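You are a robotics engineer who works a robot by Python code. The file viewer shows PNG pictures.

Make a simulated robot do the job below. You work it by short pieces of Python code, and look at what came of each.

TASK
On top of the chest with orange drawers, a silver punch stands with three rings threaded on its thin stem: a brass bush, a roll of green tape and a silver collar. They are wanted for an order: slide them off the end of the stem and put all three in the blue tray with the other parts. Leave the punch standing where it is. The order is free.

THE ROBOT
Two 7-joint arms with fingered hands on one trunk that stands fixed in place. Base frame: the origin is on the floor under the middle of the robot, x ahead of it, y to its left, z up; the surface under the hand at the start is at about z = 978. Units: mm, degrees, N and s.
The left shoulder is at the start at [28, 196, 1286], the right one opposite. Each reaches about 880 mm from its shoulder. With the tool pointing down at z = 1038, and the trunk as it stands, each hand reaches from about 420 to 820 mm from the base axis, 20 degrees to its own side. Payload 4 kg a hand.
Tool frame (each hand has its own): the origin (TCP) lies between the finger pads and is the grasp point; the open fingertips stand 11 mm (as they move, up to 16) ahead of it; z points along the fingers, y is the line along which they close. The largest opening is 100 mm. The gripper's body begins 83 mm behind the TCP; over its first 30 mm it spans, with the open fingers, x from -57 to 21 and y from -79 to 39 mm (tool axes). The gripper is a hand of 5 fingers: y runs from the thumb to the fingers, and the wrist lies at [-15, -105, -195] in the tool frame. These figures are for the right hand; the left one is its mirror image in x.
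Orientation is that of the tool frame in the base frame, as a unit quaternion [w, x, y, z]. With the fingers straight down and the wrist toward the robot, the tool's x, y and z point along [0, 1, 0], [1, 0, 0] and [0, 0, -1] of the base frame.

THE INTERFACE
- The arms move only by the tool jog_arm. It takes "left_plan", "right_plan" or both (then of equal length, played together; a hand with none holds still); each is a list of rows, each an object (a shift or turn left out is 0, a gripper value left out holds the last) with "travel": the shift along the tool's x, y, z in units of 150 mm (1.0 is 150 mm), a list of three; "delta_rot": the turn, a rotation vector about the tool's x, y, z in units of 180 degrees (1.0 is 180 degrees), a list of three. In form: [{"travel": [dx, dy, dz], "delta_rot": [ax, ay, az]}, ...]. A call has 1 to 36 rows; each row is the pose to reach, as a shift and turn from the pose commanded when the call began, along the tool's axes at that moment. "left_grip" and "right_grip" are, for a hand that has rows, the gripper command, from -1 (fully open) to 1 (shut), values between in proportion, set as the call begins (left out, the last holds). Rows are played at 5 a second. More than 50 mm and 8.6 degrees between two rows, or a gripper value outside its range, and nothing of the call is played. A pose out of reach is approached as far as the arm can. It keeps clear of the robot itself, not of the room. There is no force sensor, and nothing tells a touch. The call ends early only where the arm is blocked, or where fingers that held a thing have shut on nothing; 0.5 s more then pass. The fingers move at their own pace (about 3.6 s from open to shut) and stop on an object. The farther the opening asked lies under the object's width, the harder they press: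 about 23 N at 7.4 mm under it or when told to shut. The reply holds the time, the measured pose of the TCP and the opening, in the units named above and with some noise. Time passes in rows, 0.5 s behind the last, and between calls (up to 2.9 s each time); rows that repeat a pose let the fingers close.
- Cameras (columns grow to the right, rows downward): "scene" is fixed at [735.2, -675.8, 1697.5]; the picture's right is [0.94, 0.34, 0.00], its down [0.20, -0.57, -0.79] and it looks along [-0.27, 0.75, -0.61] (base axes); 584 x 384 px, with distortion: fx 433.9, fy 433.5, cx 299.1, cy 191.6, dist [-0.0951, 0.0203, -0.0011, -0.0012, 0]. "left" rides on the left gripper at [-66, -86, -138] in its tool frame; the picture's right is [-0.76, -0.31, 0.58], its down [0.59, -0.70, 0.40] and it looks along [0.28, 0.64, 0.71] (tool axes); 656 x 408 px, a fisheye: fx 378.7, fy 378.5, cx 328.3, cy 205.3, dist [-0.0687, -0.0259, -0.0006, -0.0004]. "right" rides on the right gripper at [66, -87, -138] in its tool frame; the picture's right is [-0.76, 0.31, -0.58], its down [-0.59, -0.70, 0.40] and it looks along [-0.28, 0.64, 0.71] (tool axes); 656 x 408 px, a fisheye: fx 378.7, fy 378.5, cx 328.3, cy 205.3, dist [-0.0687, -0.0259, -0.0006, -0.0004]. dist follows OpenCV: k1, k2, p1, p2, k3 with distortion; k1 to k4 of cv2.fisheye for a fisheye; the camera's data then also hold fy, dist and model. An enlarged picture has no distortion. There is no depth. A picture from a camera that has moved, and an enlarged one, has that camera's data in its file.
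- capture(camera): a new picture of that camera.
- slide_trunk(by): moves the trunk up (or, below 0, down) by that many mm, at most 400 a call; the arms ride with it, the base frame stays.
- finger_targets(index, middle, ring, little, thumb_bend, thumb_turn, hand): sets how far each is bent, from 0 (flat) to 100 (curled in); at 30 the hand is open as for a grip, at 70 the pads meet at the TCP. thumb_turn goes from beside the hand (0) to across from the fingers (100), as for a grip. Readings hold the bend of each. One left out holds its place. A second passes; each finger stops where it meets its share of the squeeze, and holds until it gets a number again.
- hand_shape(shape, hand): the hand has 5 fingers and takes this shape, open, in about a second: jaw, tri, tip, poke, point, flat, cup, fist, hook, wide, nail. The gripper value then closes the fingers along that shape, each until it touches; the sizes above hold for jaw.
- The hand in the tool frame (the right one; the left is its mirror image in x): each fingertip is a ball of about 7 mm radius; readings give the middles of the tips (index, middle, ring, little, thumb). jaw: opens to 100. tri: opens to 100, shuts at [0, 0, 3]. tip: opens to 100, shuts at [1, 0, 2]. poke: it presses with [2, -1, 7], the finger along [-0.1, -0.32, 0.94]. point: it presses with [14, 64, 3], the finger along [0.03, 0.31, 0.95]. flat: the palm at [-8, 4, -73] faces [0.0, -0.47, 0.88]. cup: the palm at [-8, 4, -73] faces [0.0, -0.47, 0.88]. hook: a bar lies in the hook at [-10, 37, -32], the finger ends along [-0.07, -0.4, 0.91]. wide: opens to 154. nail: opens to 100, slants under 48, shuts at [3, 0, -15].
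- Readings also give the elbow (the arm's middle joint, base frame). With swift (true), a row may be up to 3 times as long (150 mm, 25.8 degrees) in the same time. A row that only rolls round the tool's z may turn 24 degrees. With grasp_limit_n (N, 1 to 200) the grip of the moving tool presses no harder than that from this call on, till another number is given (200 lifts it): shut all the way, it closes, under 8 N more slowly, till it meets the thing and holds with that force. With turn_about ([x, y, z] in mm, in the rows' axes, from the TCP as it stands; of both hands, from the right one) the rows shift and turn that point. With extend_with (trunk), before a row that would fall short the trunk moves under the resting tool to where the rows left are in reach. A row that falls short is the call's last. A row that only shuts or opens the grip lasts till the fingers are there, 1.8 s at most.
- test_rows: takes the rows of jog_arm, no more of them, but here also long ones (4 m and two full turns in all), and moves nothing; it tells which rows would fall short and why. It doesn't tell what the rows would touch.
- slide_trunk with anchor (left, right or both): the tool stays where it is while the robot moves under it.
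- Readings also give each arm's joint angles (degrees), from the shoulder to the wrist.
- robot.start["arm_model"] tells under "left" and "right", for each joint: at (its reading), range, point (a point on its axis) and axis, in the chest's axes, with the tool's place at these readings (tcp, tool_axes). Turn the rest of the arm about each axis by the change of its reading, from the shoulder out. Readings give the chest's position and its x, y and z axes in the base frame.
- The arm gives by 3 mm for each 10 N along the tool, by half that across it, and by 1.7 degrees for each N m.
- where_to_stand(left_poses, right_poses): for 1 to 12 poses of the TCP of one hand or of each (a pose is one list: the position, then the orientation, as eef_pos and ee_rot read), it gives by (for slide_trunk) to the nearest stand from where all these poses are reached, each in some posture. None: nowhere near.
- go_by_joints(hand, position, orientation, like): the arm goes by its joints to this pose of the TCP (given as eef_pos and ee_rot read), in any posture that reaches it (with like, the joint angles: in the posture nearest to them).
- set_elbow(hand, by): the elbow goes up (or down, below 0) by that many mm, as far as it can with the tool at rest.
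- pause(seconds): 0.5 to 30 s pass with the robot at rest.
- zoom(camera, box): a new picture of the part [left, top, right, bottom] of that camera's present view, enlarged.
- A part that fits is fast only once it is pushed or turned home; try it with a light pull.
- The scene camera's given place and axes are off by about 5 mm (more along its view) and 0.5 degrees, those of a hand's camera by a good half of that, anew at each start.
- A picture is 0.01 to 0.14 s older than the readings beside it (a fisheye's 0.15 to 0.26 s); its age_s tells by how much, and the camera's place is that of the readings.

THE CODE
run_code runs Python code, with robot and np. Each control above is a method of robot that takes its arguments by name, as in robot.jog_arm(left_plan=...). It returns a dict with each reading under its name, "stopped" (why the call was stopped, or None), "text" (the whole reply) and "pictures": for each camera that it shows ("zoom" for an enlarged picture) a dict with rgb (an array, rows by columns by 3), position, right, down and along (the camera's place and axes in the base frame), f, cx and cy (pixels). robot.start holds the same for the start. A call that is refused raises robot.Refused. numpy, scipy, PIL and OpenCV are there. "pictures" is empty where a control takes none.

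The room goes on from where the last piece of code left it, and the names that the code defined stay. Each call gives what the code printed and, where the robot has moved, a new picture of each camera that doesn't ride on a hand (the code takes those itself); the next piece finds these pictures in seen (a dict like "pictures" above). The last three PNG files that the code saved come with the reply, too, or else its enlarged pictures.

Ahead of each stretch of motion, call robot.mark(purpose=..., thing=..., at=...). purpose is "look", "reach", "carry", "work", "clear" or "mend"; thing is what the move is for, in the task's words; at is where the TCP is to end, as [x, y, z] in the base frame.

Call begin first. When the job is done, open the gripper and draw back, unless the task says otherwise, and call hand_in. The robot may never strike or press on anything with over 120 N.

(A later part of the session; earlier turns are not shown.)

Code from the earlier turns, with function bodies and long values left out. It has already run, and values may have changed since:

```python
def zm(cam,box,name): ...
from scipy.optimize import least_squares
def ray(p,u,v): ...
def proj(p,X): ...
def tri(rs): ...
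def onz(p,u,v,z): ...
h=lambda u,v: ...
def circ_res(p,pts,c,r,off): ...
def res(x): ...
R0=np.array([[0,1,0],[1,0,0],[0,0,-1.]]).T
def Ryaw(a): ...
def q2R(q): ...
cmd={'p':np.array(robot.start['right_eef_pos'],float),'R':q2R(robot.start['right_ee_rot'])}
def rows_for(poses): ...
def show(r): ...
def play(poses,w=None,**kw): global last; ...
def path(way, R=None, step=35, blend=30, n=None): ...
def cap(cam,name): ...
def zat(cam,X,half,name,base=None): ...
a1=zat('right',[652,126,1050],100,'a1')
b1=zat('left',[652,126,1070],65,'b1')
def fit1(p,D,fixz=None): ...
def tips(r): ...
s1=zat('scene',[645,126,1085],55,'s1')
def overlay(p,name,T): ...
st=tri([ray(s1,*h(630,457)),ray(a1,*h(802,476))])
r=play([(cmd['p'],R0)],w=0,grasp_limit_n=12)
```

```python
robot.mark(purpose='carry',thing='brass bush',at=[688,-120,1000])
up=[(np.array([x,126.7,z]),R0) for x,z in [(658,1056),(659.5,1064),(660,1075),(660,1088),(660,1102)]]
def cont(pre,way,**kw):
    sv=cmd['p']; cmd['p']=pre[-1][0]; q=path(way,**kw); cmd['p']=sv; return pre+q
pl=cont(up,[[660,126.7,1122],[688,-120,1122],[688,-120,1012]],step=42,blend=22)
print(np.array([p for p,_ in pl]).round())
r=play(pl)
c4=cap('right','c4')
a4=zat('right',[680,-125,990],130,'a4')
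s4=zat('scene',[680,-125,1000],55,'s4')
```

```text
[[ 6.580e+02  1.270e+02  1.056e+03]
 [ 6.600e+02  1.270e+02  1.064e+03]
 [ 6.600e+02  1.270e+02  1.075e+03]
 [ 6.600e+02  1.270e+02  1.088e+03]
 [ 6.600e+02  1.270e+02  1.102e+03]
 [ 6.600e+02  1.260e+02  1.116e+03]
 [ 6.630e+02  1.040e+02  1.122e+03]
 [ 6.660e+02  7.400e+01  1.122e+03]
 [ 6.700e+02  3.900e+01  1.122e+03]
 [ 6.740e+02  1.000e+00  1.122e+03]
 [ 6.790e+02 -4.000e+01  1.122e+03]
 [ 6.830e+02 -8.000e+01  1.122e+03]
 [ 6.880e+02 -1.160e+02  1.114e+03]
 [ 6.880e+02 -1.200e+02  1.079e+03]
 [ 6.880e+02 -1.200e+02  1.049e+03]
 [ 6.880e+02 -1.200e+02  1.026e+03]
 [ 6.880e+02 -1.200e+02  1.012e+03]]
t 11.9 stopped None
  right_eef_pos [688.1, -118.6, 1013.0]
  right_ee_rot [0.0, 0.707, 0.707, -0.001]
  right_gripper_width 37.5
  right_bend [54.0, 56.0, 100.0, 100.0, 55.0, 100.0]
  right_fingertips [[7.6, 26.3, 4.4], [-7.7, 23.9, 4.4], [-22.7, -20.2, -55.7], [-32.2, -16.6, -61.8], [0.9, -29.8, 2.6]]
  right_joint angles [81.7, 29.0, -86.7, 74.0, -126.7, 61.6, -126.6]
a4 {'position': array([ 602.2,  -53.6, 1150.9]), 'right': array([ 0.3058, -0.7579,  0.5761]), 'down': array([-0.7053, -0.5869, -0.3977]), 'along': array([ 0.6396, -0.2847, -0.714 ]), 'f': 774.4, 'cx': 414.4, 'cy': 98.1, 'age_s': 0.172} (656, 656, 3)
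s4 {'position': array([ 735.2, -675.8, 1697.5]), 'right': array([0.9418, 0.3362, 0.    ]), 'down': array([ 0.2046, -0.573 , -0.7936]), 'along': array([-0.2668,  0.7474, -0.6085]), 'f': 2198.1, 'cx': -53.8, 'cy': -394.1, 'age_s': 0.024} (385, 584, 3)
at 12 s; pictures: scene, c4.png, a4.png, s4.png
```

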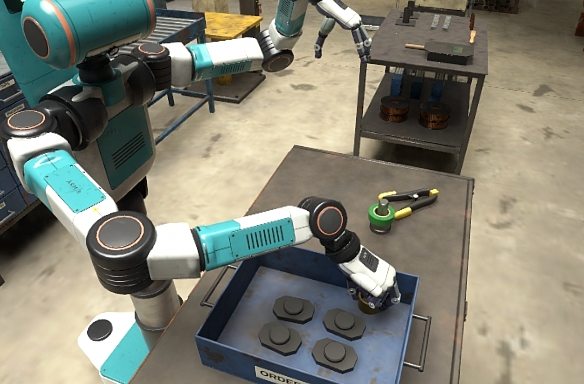

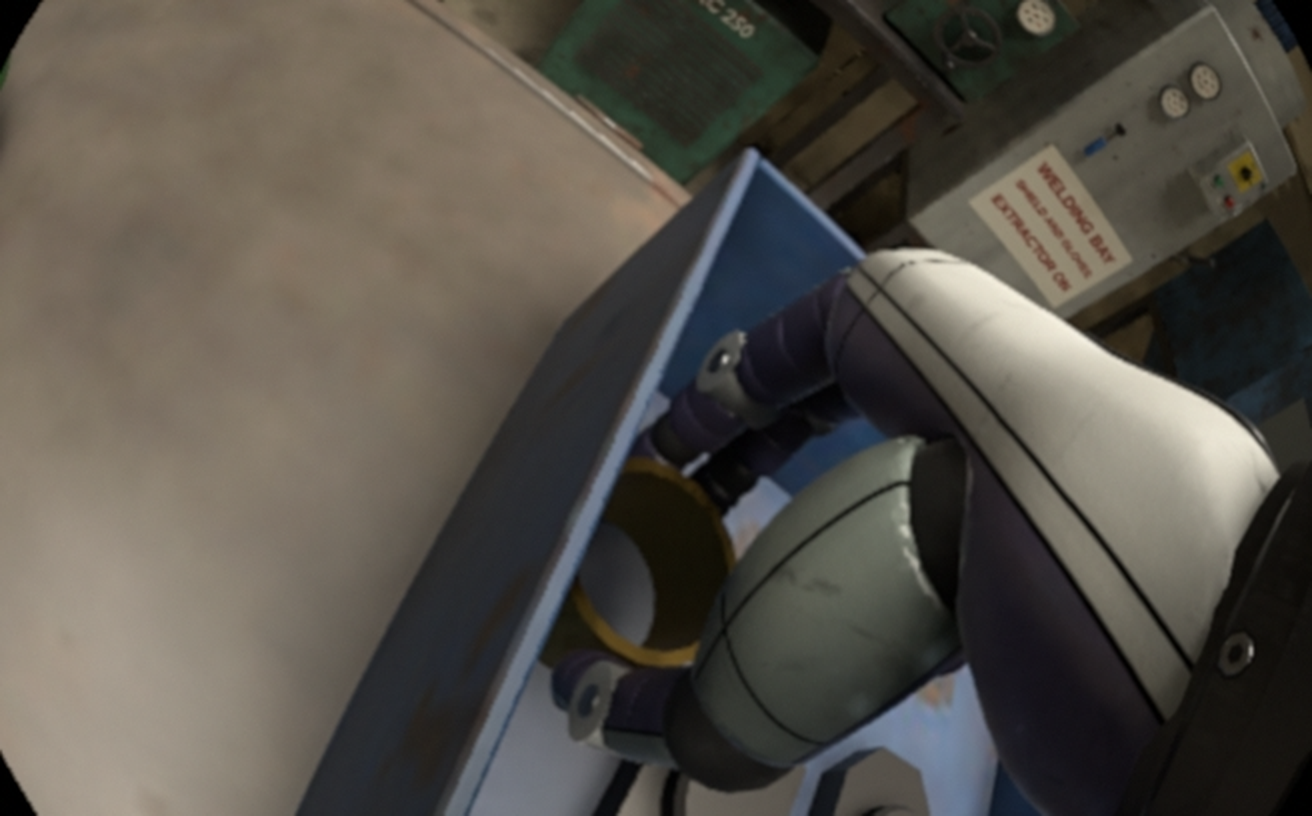

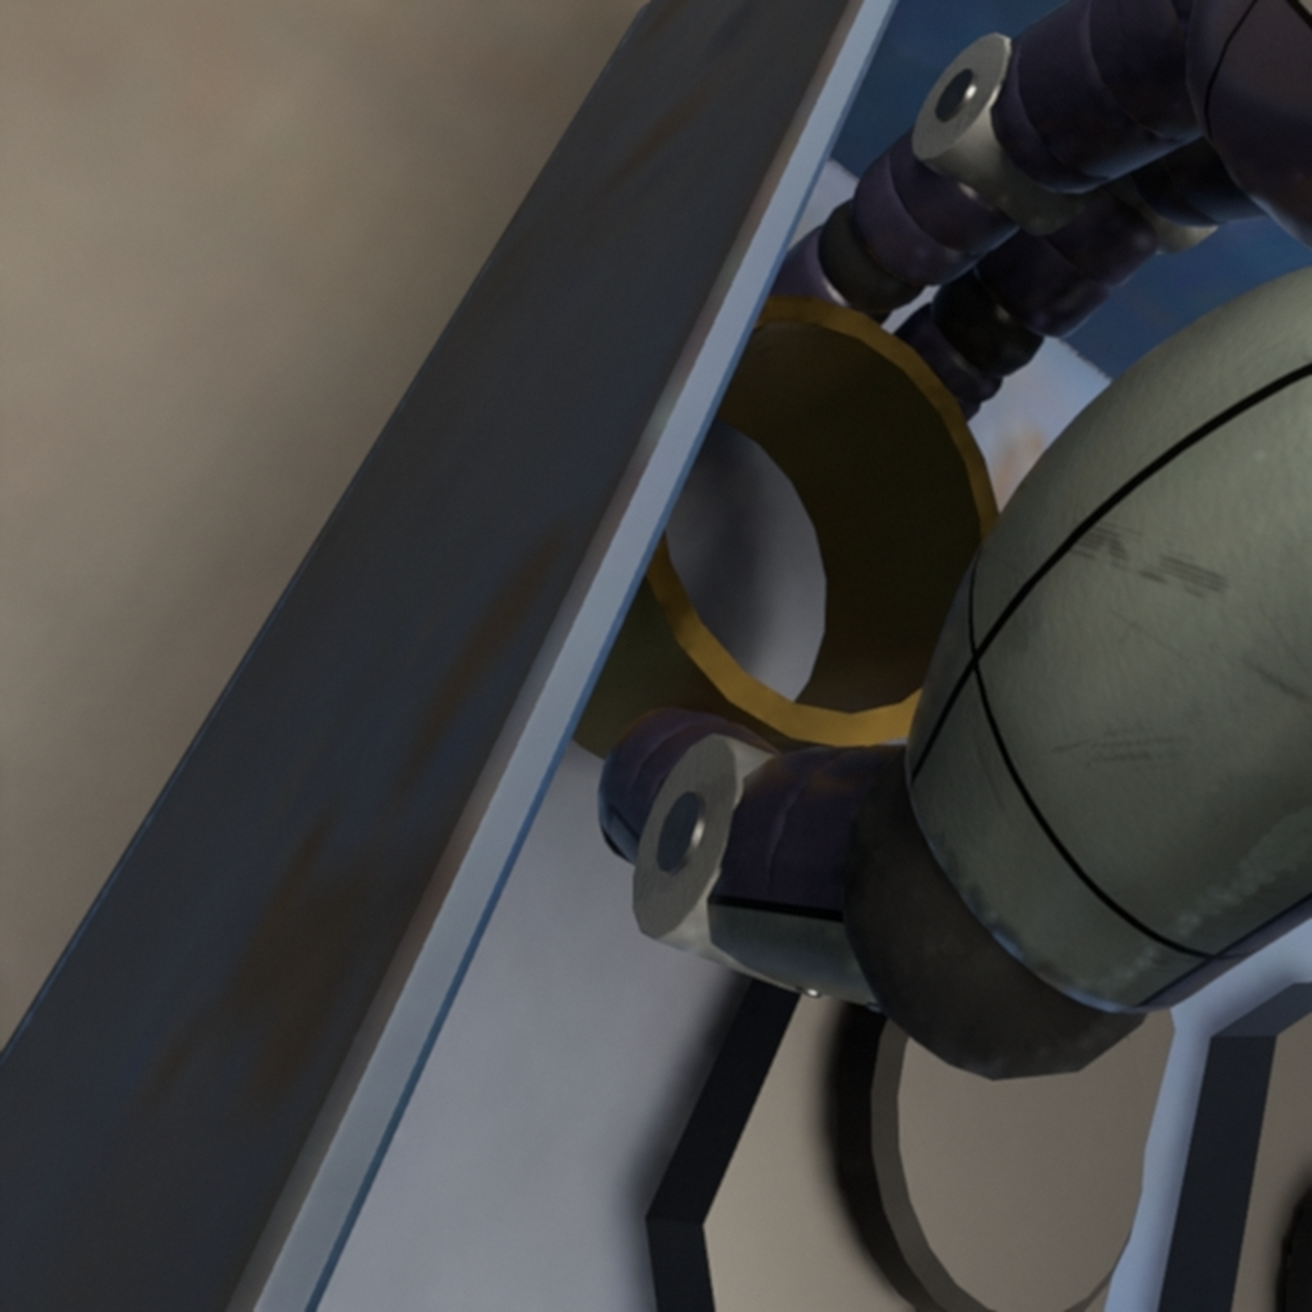

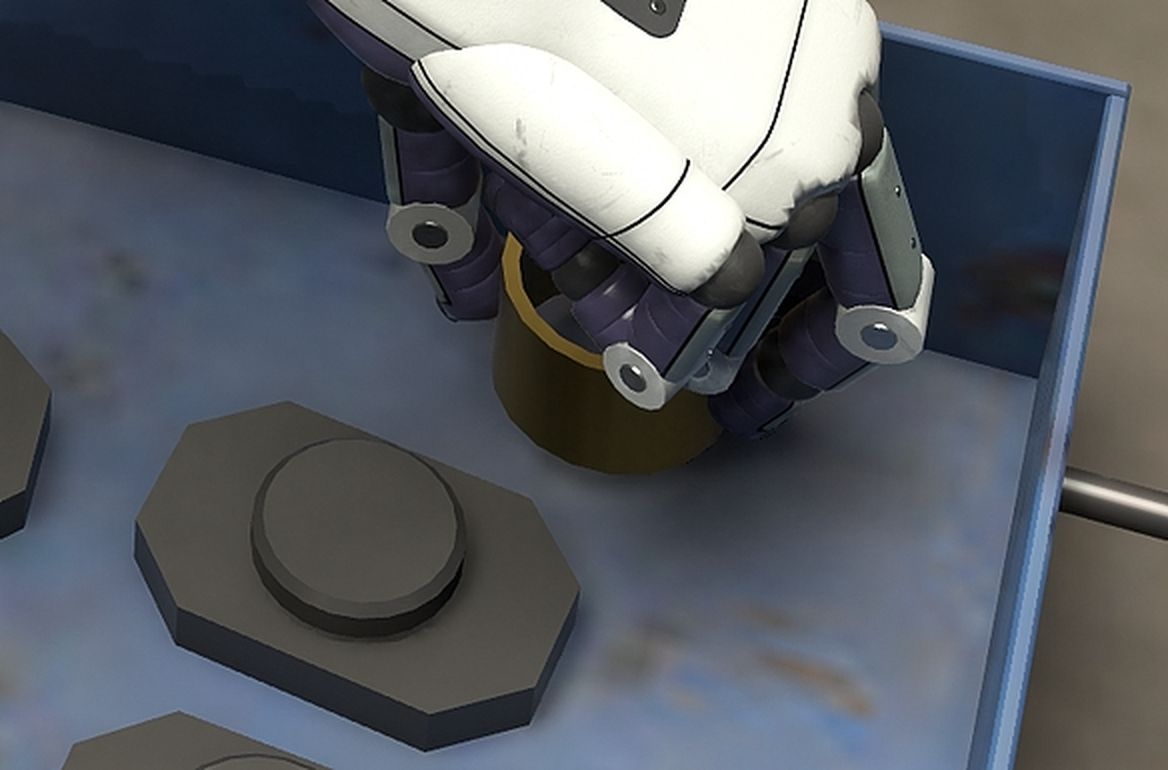

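```python
X,e=tri([ray(a4,*h(704,1224)),ray(s4,*h(288,401))]);print(X,e)
print(tri([ray(a4,*h(646,1214)),(X,np.array([0,0,1.]))]))
def f(x):
    return circ_res(s4,[(497,385),(550,450),(630,474),(700,455)],x,23.6,(0,0))+circ_res(a4,[(760,442),(800,497),(826,585),(822,650),(797,698)],x,20.4,(0,0))+circ_res(a4,[(590,750)],x,23.6,(0,0))
q=least_squares(f,[686,-120,996]);print(q.x,q.fun.round(1))
print('rim corner',tri([ray(c4,*h(752,152)),ray(s4,*h(1123,88))]))
print('rim',onz(a4,*h(320,1305),1069),onz(a4,*h(895,5),1069))
```

```text
[ 625.77212794 -145.71349982  996.3897636 ] [1.4, 1.4]
(array([ 625.14198126, -145.86563214,  984.78547891]), [0.6, 0.6])
[ 683.27909102 -116.94609684  994.76462803] [-2.2 -1.5  0.1  1.4 -1.1 -1.   0.1  1.1  1.3  1.3]
rim corner (array([ 764.66428981,  -81.57190236, 1067.5907543 ]), [2.8, 2.8])
rim [ 604.56726247  -84.9978689  1069.        ] [ 696.83028127  -84.83447612 1069.        ]
at 12 s; pictures: none, as the robot has not moved
```

```python
r=play([([688,-120,z],R0) for z in (1006,1002.5,1001)])
robot.mark(purpose='clear',thing='brass bush',at=[688,-120,1100])
r=play([(cmd['p'],R0)],w=62)
s5=zat('scene',[680,-125,1000],55,'s5')
s6=zat('scene',[660,128,1025],34,'s6')
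b6=zat('left',[652,128,1030],40,'b6')
```

```text
t 12.6 stopped None
  right_eef_pos [689.1, -117.7, 1002.7]
  right_ee_rot [0.0, 0.707, 0.707, 0.0]
  right_gripper_width 37.5
  right_bend [54.0, 56.0, 100.0, 100.0, 55.0, 100.0]
  right_fingertips [[7.6, 26.3, 4.4], [-7.7, 23.9, 4.4], [-22.7, -20.2, -55.7], [-32.2, -16.6, -61.8], [0.9, -29.8, 2.6]]
  right_joint angles [80.9, 28.7, -87.0, 73.5, -127.5, 60.6, -126.1]
t 14.3 stopped None
  right_eef_pos [687.7, -118.1, 1001.3]
  right_ee_rot [0.0, 0.707, 0.707, -0.001]
  right_gripper_width 62.7
  right_bend [45.0, 45.0, 94.0, 97.0, 45.0, 100.0]
  right_fingertips [[9.1, 38.6, 4.5], [-8.2, 38.2, 4.3], [-23.4, -16.8, -42.5], [-32.3, -15.5, -51.7], [-0.2, -39.3, 3.2]]
  right_joint angles [80.8, 28.8, -87.1, 73.6, -127.5, 60.6, -126.1]
s5 {'position': array([ 735.2, -675.8, 1697.5]), 'right': array([0.9418, 0.3362, 0.    ]), 'down': array([ 0.2046, -0.573 , -0.7936]), 'along': array([-0.2668,  0.7474, -0.6085]), 'f': 2198.1, 'cx': -53.8, 'cy': -394.1, 'age_s': 0.017} (385, 584, 3)
s6 {'position': array([ 735.2, -675.8, 1697.5]), 'right': array([0.9418, 0.3362, 0.    ]), 'down': array([ 0.2046, -0.573 , -0.7936]), 'along': array([-0.2668,  0.7474, -0.6085]), 'f': 3668.9, 'cx': -414.0, 'cy': -11.9, 'age_s': 0.017} (385, 584, 3)
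b6 {'position': array([ 409.3,  239. , 1465.1]), 'right': array([-0.3074, -0.7562, -0.5775]), 'down': array([-0.7021,  0.59  , -0.3987]), 'along': array([ 0.6423,  0.2829, -0.7124]), 'f': 1942.2, 'cx': -878.3, 'cy': 634.6, 'age_s': 0.205} (656, 656, 3)
at 14 s; pictures: scene, s5.png, s6.png, b6.png
```

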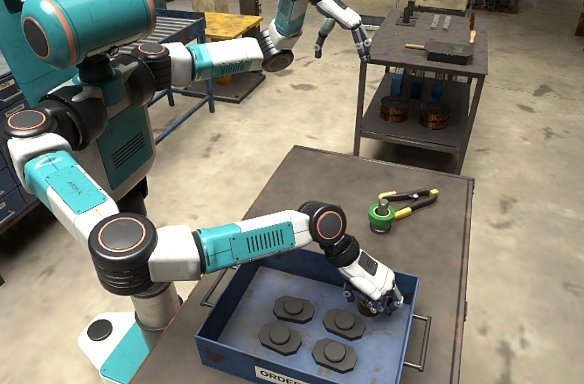

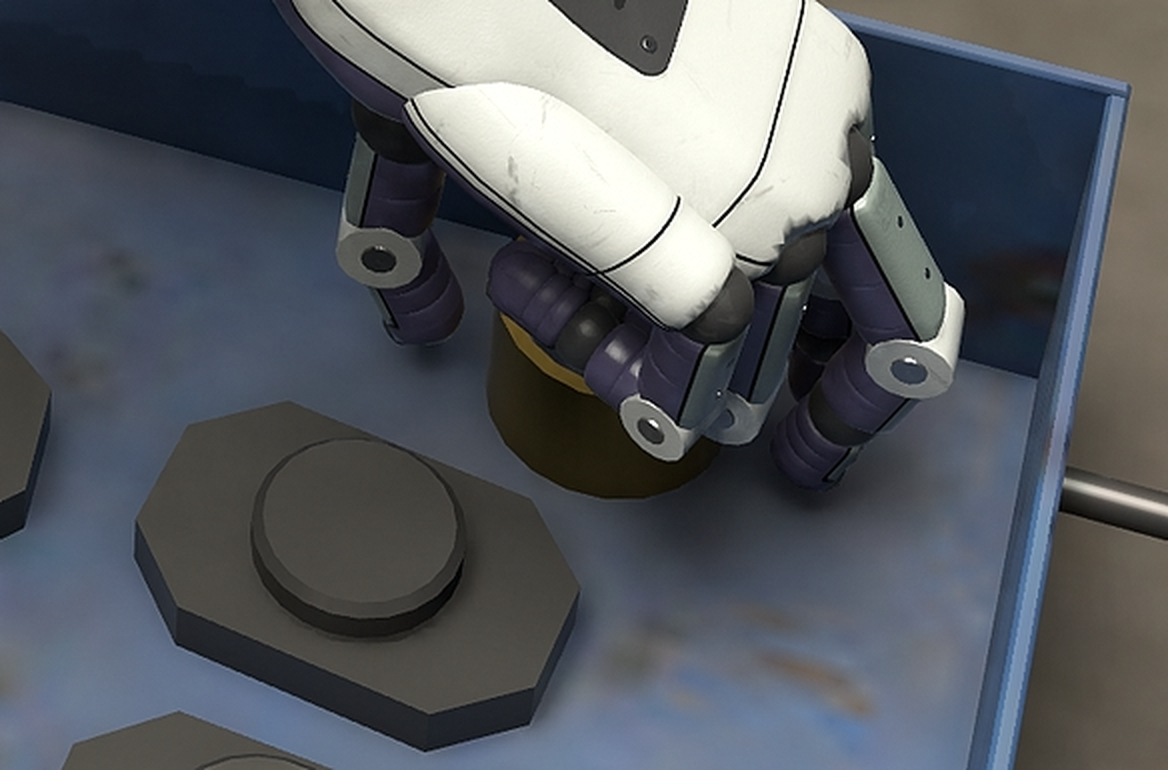

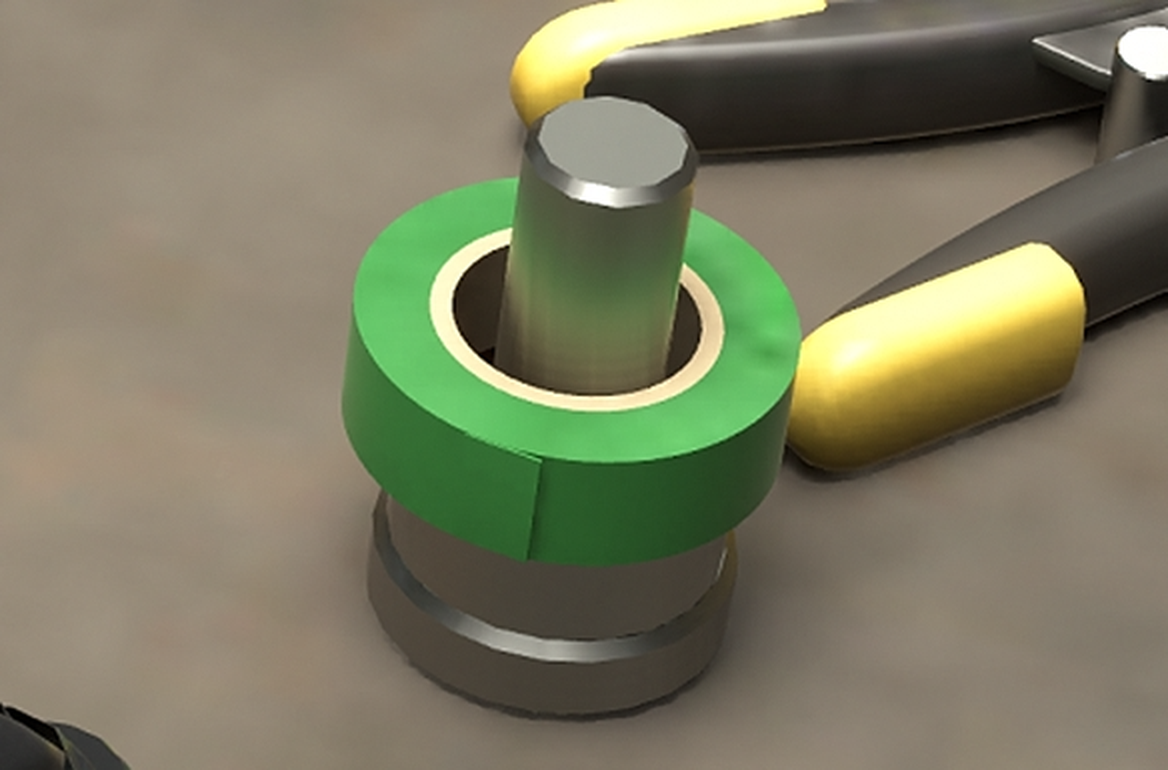

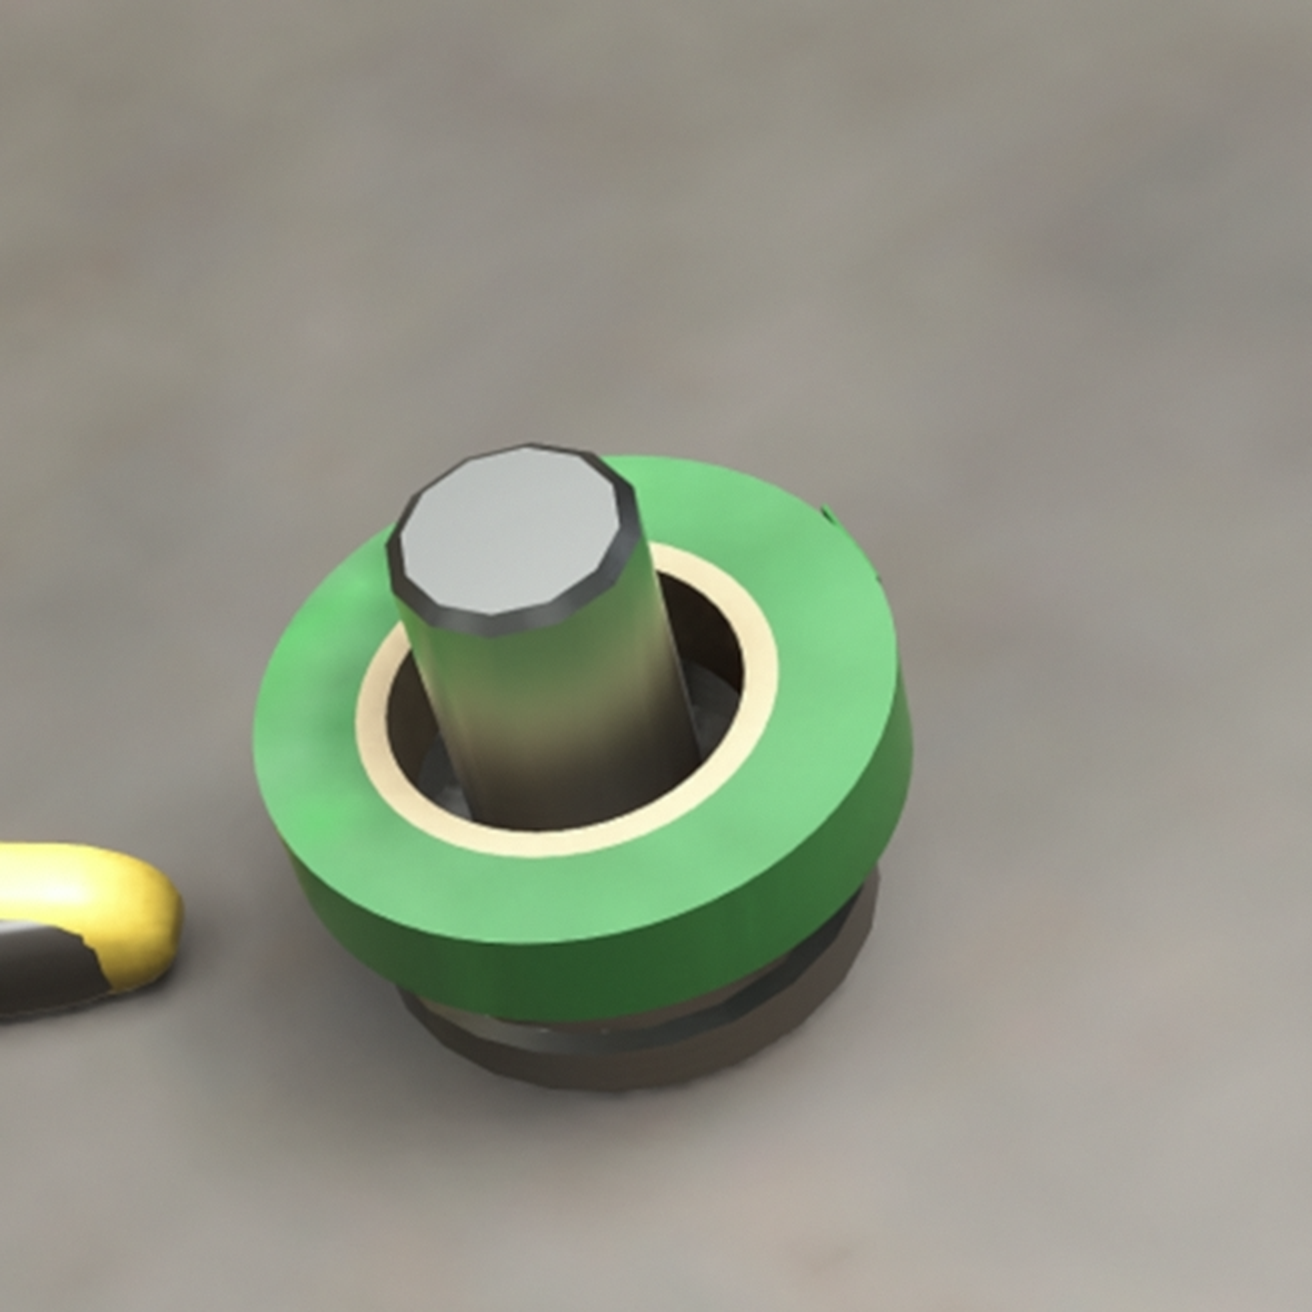

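```python
robot.mark(purpose='reach',thing='roll of green tape',at=[659.3,125.8,1027.5])
pl=path([[688,-120,1112],[659.3,125.8,1112],[659.3,125.8,1078]],R0,step=42,blend=20)
pl+=[(np.array([659.3,125.8,z]),R0) for z in (1066,1054,1042,1033,1027.5)]
np.set_printoptions(suppress=True)
print(np.array([p for p,_ in pl]).round())
r=play(pl,w=84)
a7=zat('right',[655,128,1035],120,'a7')
s7=zat('scene',[655,126,1040],45,'s7')
```

```text
[[ 688. -120. 1014.]
 [ 688. -120. 1035.]
 [ 688. -120. 1063.]
 [ 688. -120. 1096.]
 [ 685.  -93. 1112.]
 [ 680.  -55. 1112.]
 [ 676.  -16. 1112.]
 [ 671.   23. 1112.]
 [ 667.   59. 1112.]
 [ 663.   91. 1112.]
 [ 660.  118. 1109.]
 [ 659.  126. 1091.]
 [ 659.  126. 1078.]
 [ 659.  126. 1066.]
 [ 659.  126. 1054.]
 [ 659.  126. 1042.]
 [ 659.  126. 1033.]
 [ 659.  126. 1028.]]
t 18.3 stopped None
  right_eef_pos [659.5, 127.6, 1027.2]
  right_ee_rot [0.0, 0.707, 0.707, -0.001]
  right_gripper_width 86.4
  right_bend [37.0, 37.0, 94.0, 96.0, 36.0, 99.0]
  right_fingertips [[8.6, 48.5, 1.7], [-8.2, 48.9, 3.7], [-23.8, -17.1, -40.4], [-32.9, -16.4, -49.4], [-0.4, -49.7, 3.8]]
  right_joint angles [84.7, -3.8, -89.9, 55.0, -129.3, 69.2, -113.5]
a7 {'position': array([ 573.9,  193.6, 1168.2]), 'right': array([ 0.3075, -0.7567,  0.5769]), 'down': array([-0.7039, -0.5888, -0.3973]), 'along': array([ 0.6403, -0.2839, -0.7137]), 'f': 867.3, 'cx': 343.9, 'cy': 109.9, 'age_s': 0.182} (656, 656, 3)
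s7 {'position': array([ 735.2, -675.8, 1697.5]), 'right': array([0.9418, 0.3362, 0.    ]), 'down': array([ 0.2046, -0.573 , -0.7936]), 'along': array([-0.2668,  0.7474, -0.6085]), 'f': 2772.8, 'cx': -235.9, 'cy': 69.7, 'age_s': 0.033} (385, 584, 3)
at 18 s; pictures: scene, a7.png, s7.png
```

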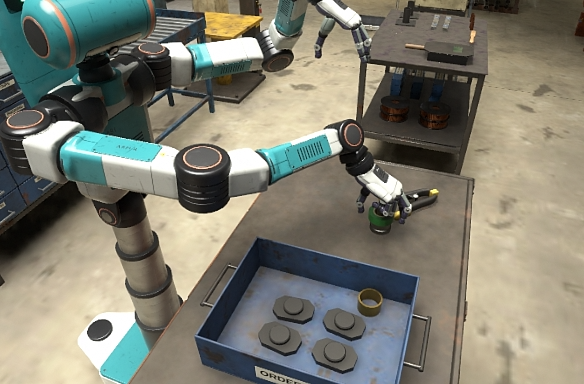

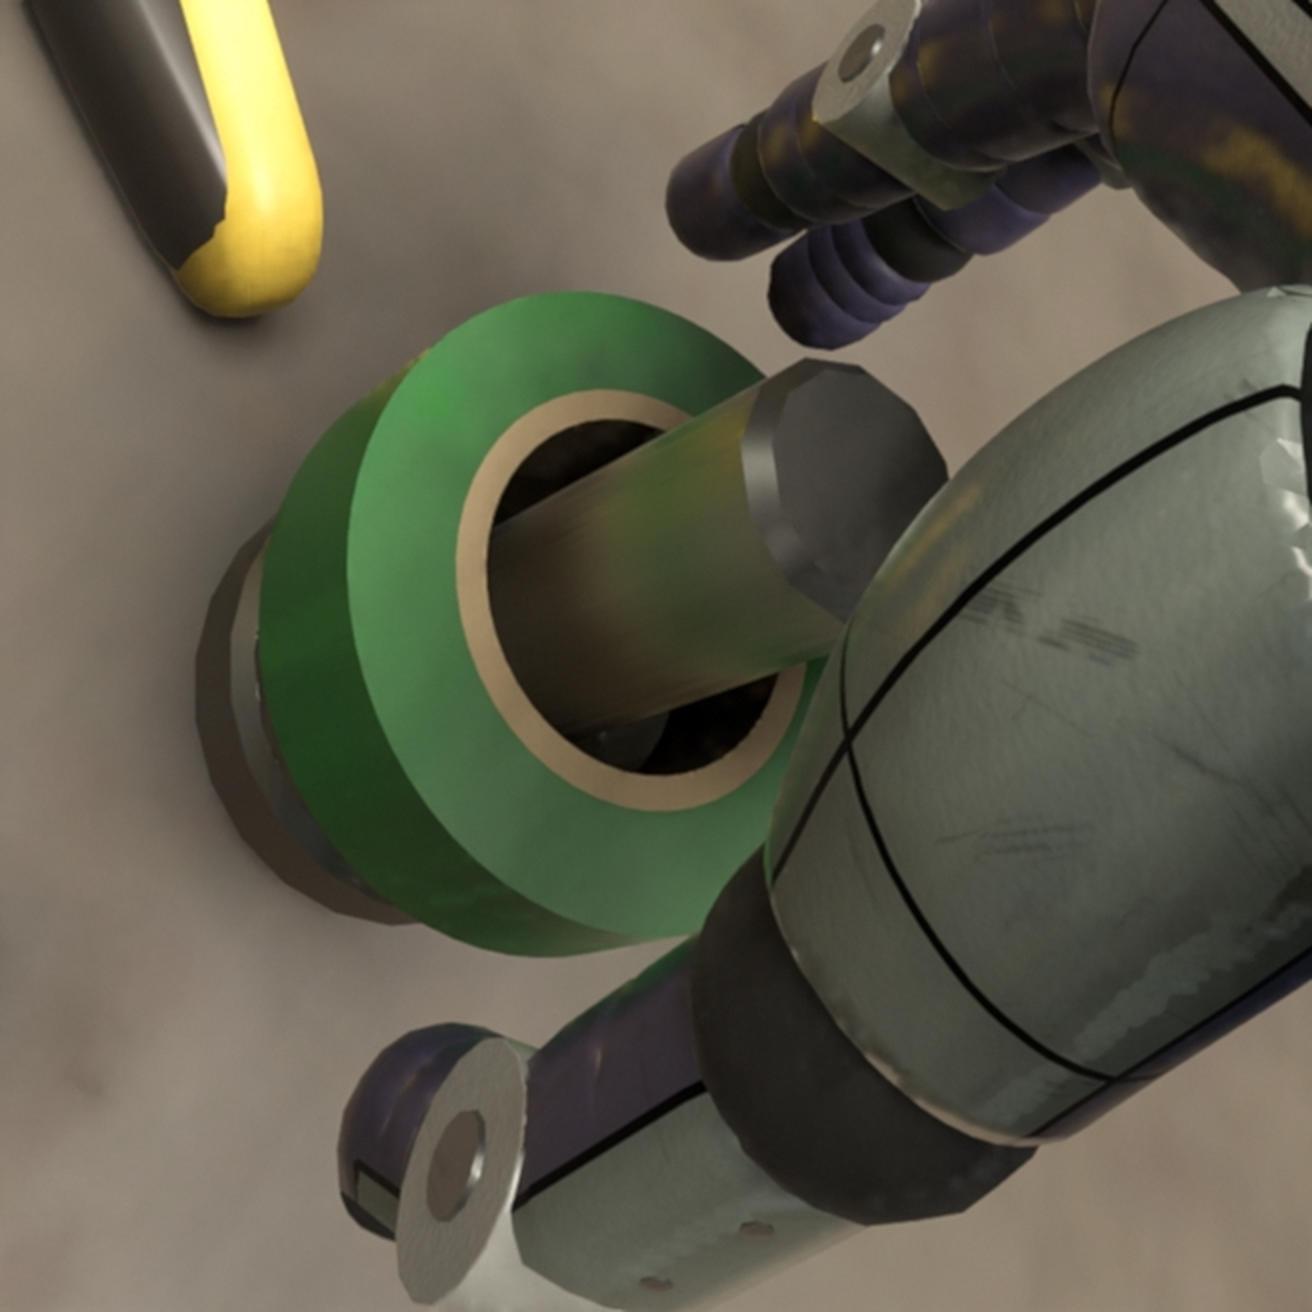

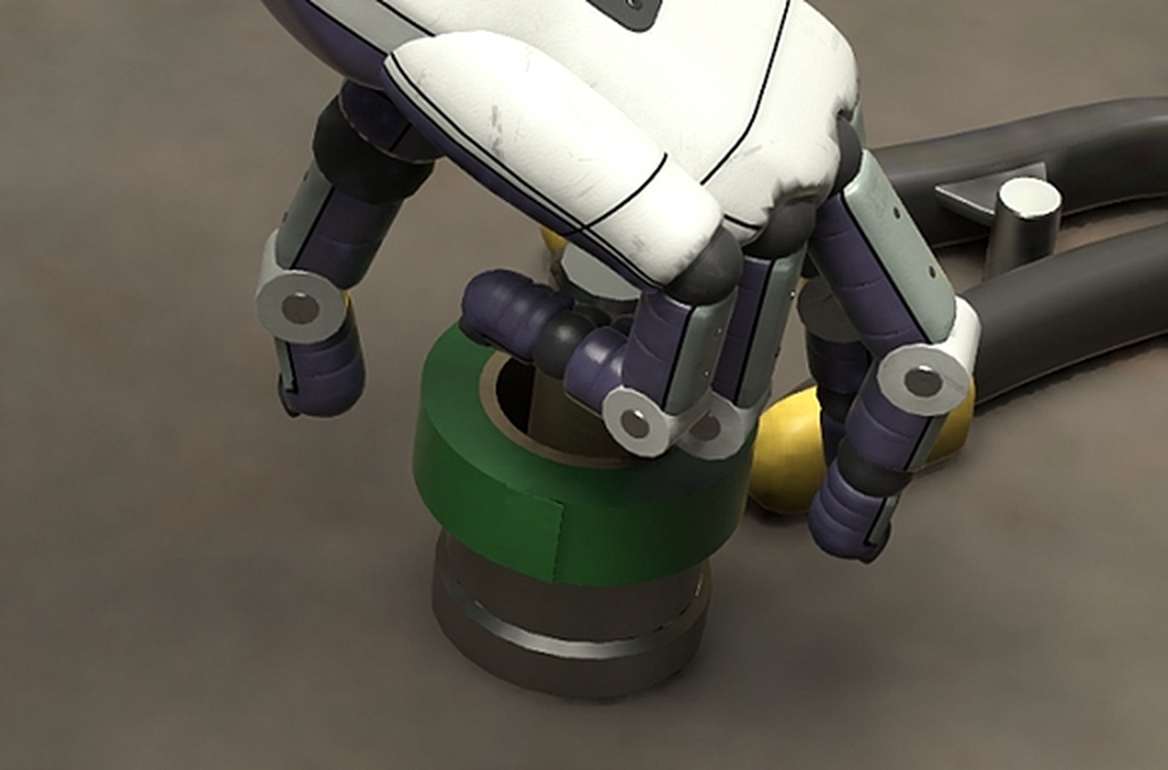

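```python
r=play([(cmd['p'],R0)],w=0,grasp_limit_n=10)
a8=zat('right',[655,128,1035],120,'a8')
s8=zat('scene',[655,126,1040],45,'s8')
```

```text
t 20.4 stopped None
  right_eef_pos [659.3, 127.6, 1027.5]
  right_ee_rot [0.0, 0.707, 0.707, -0.001]
  right_gripper_width 51.6
  right_bend [50.0, 51.0, 97.0, 100.0, 48.0, 100.0]
  right_fingertips [[8.3, 31.4, 4.4], [-9.5, 31.1, 3.9], [-23.4, -17.9, -45.7], [-30.9, -17.8, -56.1], [0.3, -37.2, 2.9]]
  right_joint angles [84.8, -3.8, -89.9, 55.1, -129.3, 69.2, -113.6]
a8 {'position': array([ 573.8,  193.6, 1168.6]), 'right': array([ 0.3078, -0.7568,  0.5765]), 'down': array([-0.7037, -0.5889, -0.3974]), 'along': array([ 0.6403, -0.2834, -0.7139]), 'f': 867.3, 'cx': 347.0, 'cy': 109.5, 'age_s': 0.19} (656, 656, 3)
s8 {'position': array([ 735.2, -675.8, 1697.5]), 'right': array([0.9418, 0.3362, 0.    ]), 'down': array([ 0.2046, -0.573 , -0.7936]), 'along': array([-0.2668,  0.7474, -0.6085]), 'f': 2772.8, 'cx': -235.9, 'cy': 69.7, 'age_s': 0.041} (385, 584, 3)
at 20 s; pictures: scene, a8.png, s8.png
```

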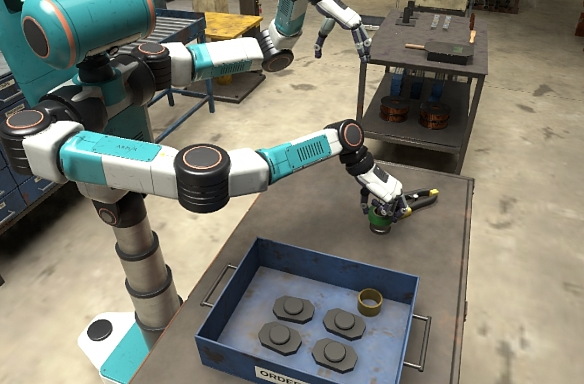

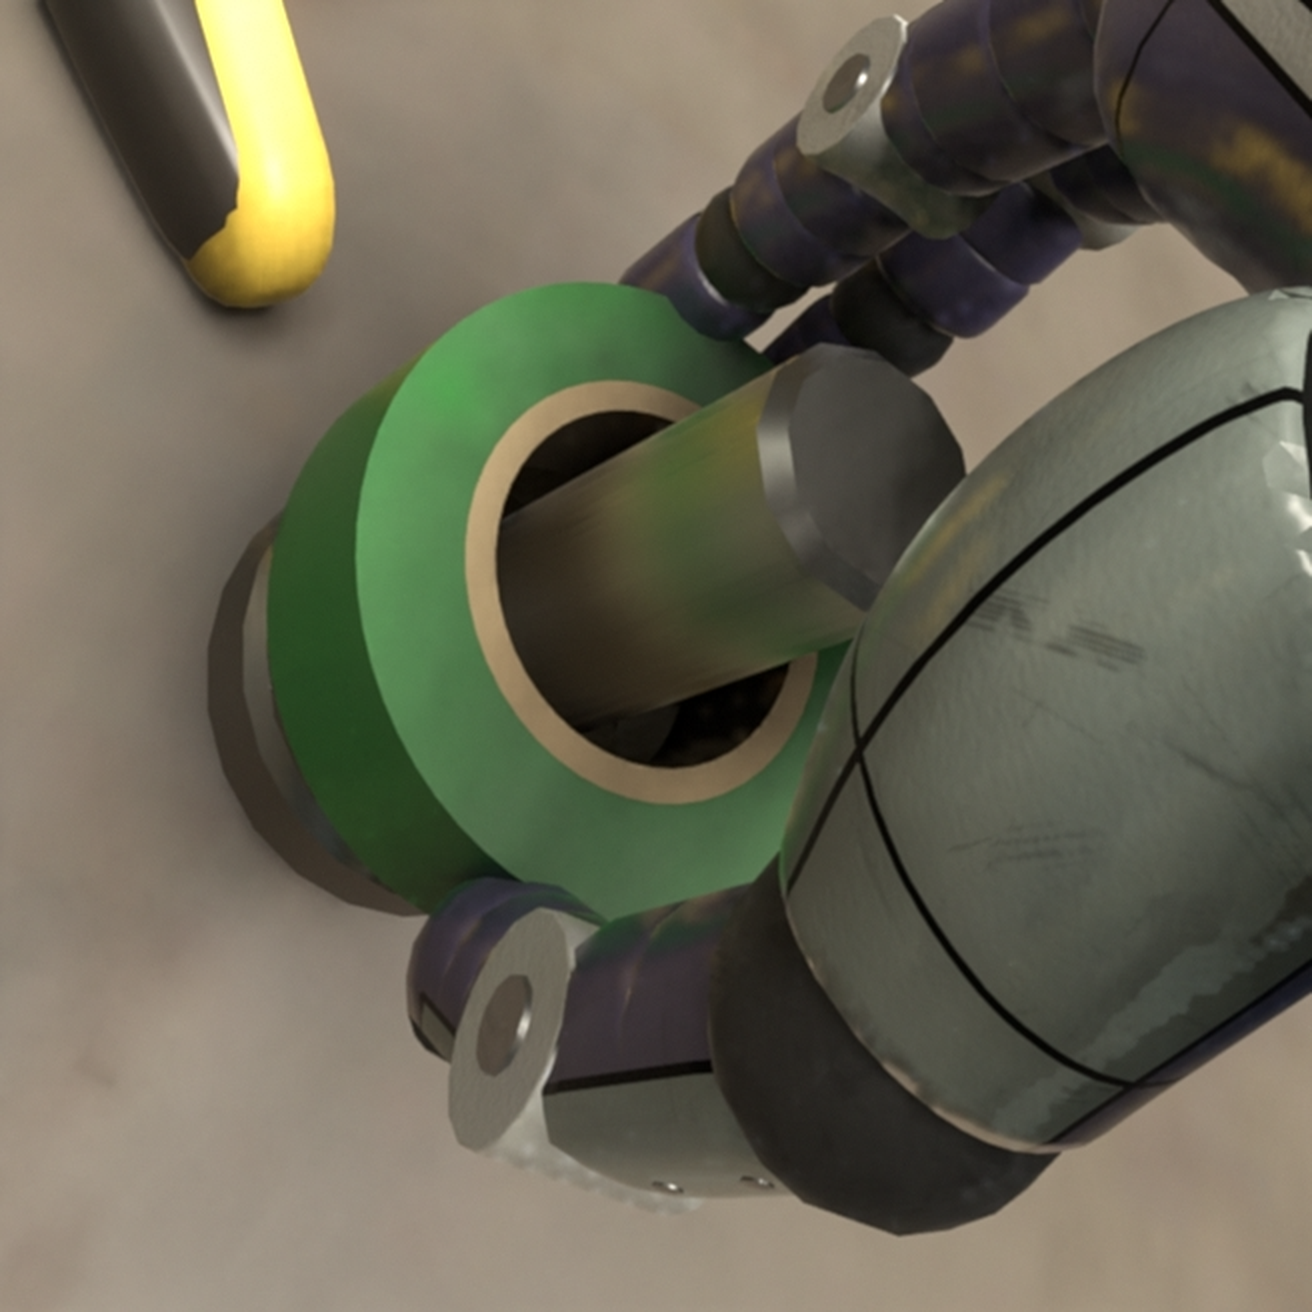

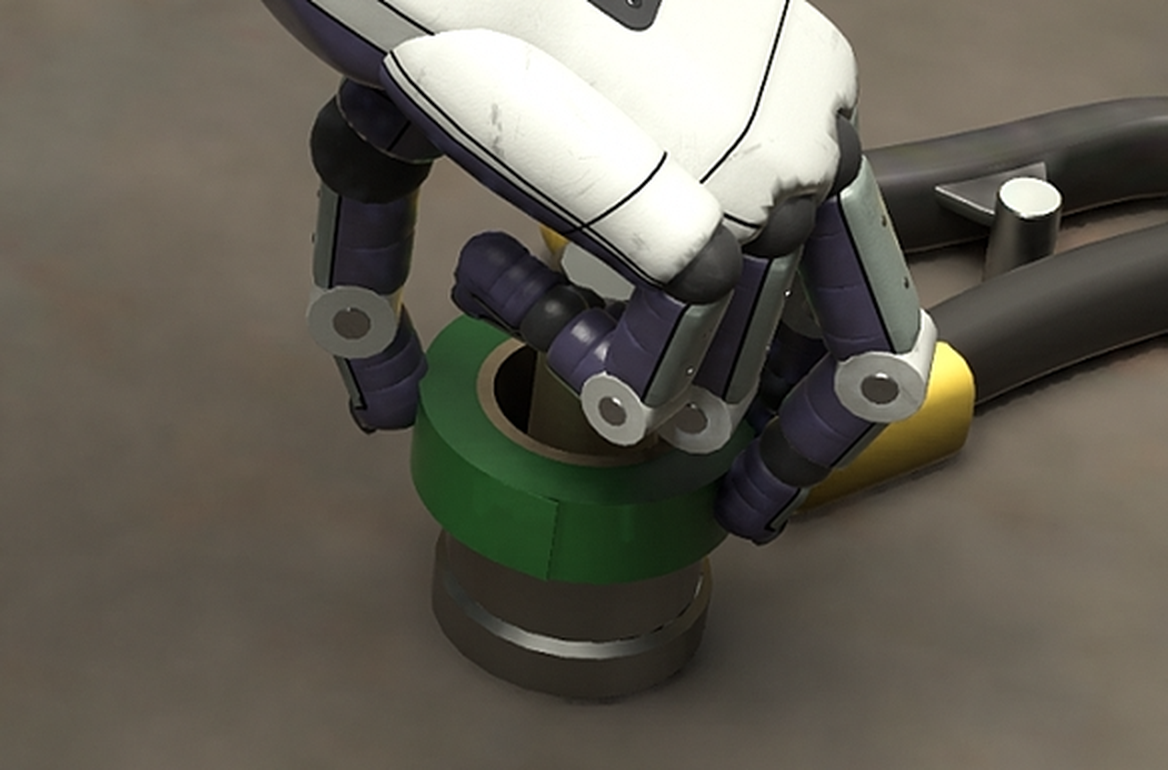

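```python
robot.mark(purpose='carry',thing='roll of green tape',at=[598.5,-124.5,997])
up=[(np.array([x,125.5,z]),R0) for x,z in [(659.6,1031),(660.8,1038),(661,1048),(661,1060),(661,1073),(661,1087),(661,1101)]]
pl=cont(up,[[661,125.5,1120],[598.5,-128,1120],[598.5,-125,1012]],step=42,blend=22)
print(np.array([p for p,_ in pl]).round())
r=play(pl)
a9=zat('right',[595,-125,990],130,'a9')
s9=zat('scene',[600,-125,1000],55,'s9')
```

```text
[[ 660.  126. 1031.]
 [ 661.  126. 1038.]
 [ 661.  126. 1048.]
 [ 661.  126. 1060.]
 [ 661.  126. 1073.]
 [ 661.  126. 1087.]
 [ 661.  126. 1101.]
 [ 661.  125. 1114.]
 [ 656.  106. 1120.]
 [ 650.   79. 1120.]
 [ 642.   48. 1120.]
 [ 633.   13. 1120.]
 [ 624.  -24. 1120.]
 [ 615.  -62. 1120.]
 [ 606.  -99. 1120.]
 [ 599. -127. 1106.]
 [ 598. -127. 1073.]
 [ 598. -126. 1046.]
 [ 598. -125. 1025.]
 [ 598. -125. 1012.]]
t 24.8 stopped None
  right_eef_pos [599.2, -123.7, 1011.5]
  right_ee_rot [0.0, 0.707, 0.707, -0.001]
  right_gripper_width 51.1
  right_bend [50.0, 51.0, 100.0, 100.0, 49.0, 100.0]
  right_fingertips [[8.3, 31.4, 4.4], [-9.5, 31.1, 3.9], [-23.3, -20.5, -55.5], [-31.7, -16.8, -63.3], [0.3, -37.2, 2.9]]
  right_joint angles [79.5, 39.9, -87.0, 98.8, -133.2, 69.3, -113.9]
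a9 {'position': array([ 512.4,  -56.6, 1152.1]), 'right': array([ 0.3067, -0.757 ,  0.5769]), 'down': array([-0.7045, -0.5881, -0.3971]), 'along': array([ 0.6399, -0.2847, -0.7138]), 'f': 773.2, 'cx': 420.2, 'cy': 108.8, 'age_s': 0.175} (656, 656, 3)
s9 {'position': array([ 735.2, -675.8, 1697.5]), 'right': array([0.9418, 0.3362, 0.    ]), 'down': array([ 0.2046, -0.573 , -0.7936]), 'along': array([-0.2668,  0.7474, -0.6085]), 'f': 2258.1, 'cx': 144.0, 'cy': -352.3, 'age_s': 0.026} (385, 584, 3)
at 25 s; pictures: scene, a9.png, s9.png
```

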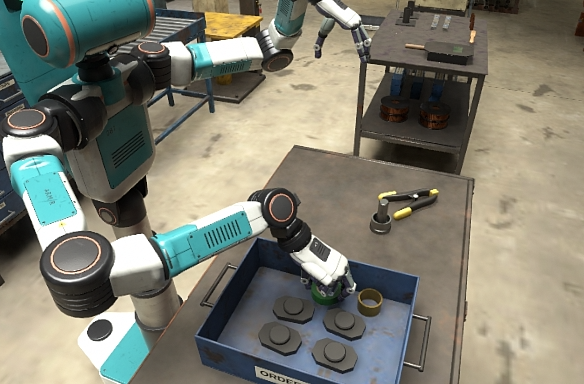

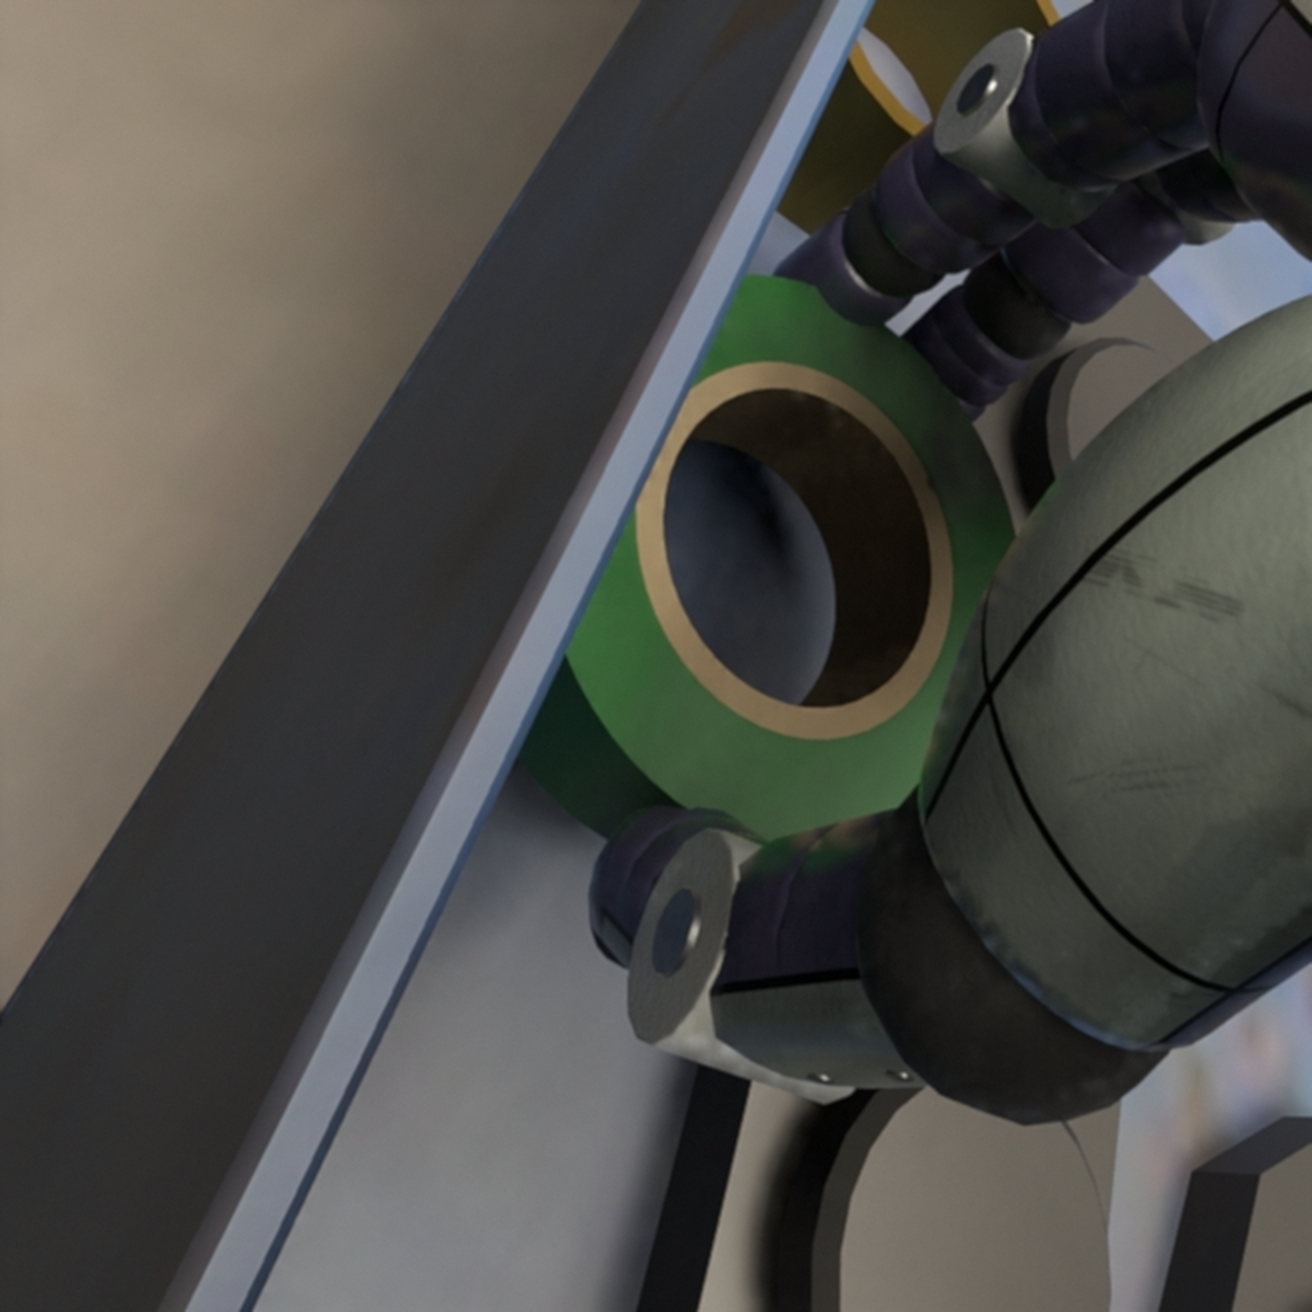

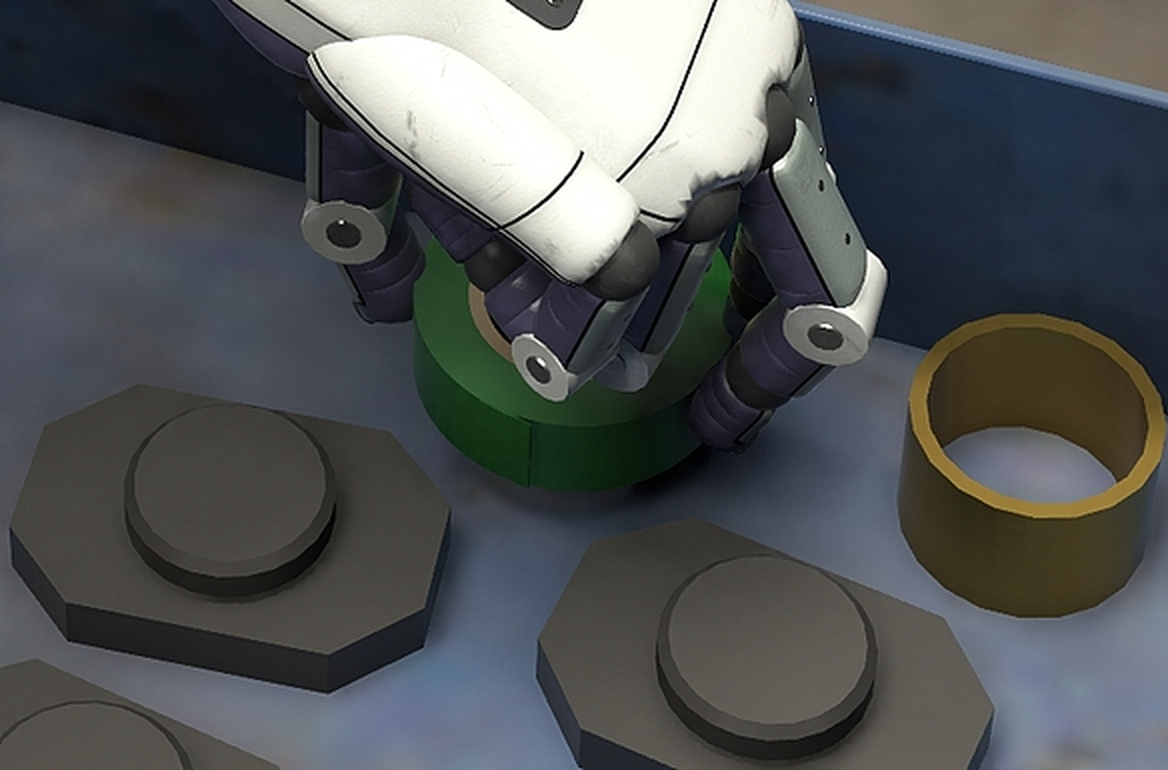

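```python
def f(x):
    return circ_res(s9,[(414,305),(440,368),(530,419),(600,424),(680,402)],x,30.9,(0,0))+circ_res(a9,[(664,515),(780,388),(931,575),(820,707),(715,650),(880,445)],x,17,(0,0))
q=least_squares(f,[595,-120,1020]);print(q.x,q.fun.round(1))
for uv in [(393,432),(451,508),(590,541),(693,519)]:
    X=onz(s9,*h(*uv),996.4); print(X.round(1), np.hypot(*(X-q.x)[:2]).round(1))
print(onz(s9,*h(300,181),985),onz(a9,*h(250,1310),1068))
def f(x): return circ_res(s9,[(414,305),(440,368),(530,419),(600,424),(680,402)],np.r_[x,q.x[2]],30.9,(0,0))
print(least_squares(f,[595,-120]).x)
```

```text
[ 593.61490859 -120.35462184 1017.85658106] [-1.5 -0.8 -0.7 -0.4  1.2 -0.2 -0.9  0.7  1.3  0.3 -0.8]
[ 567.3 -145.7  996.4] 36.5
[ 583.3 -158.9  996.4] 39.9
[ 610.2 -157.3  996.4] 40.5
[ 627.  -145.9  996.4] 42.1
[526.02519159 -82.73637489 985.        ] [ 514.14928252  -85.03602698 1068.        ]
[ 594.88496799 -119.75633044]
at 25 s; pictures: none, as the robot has not moved
```

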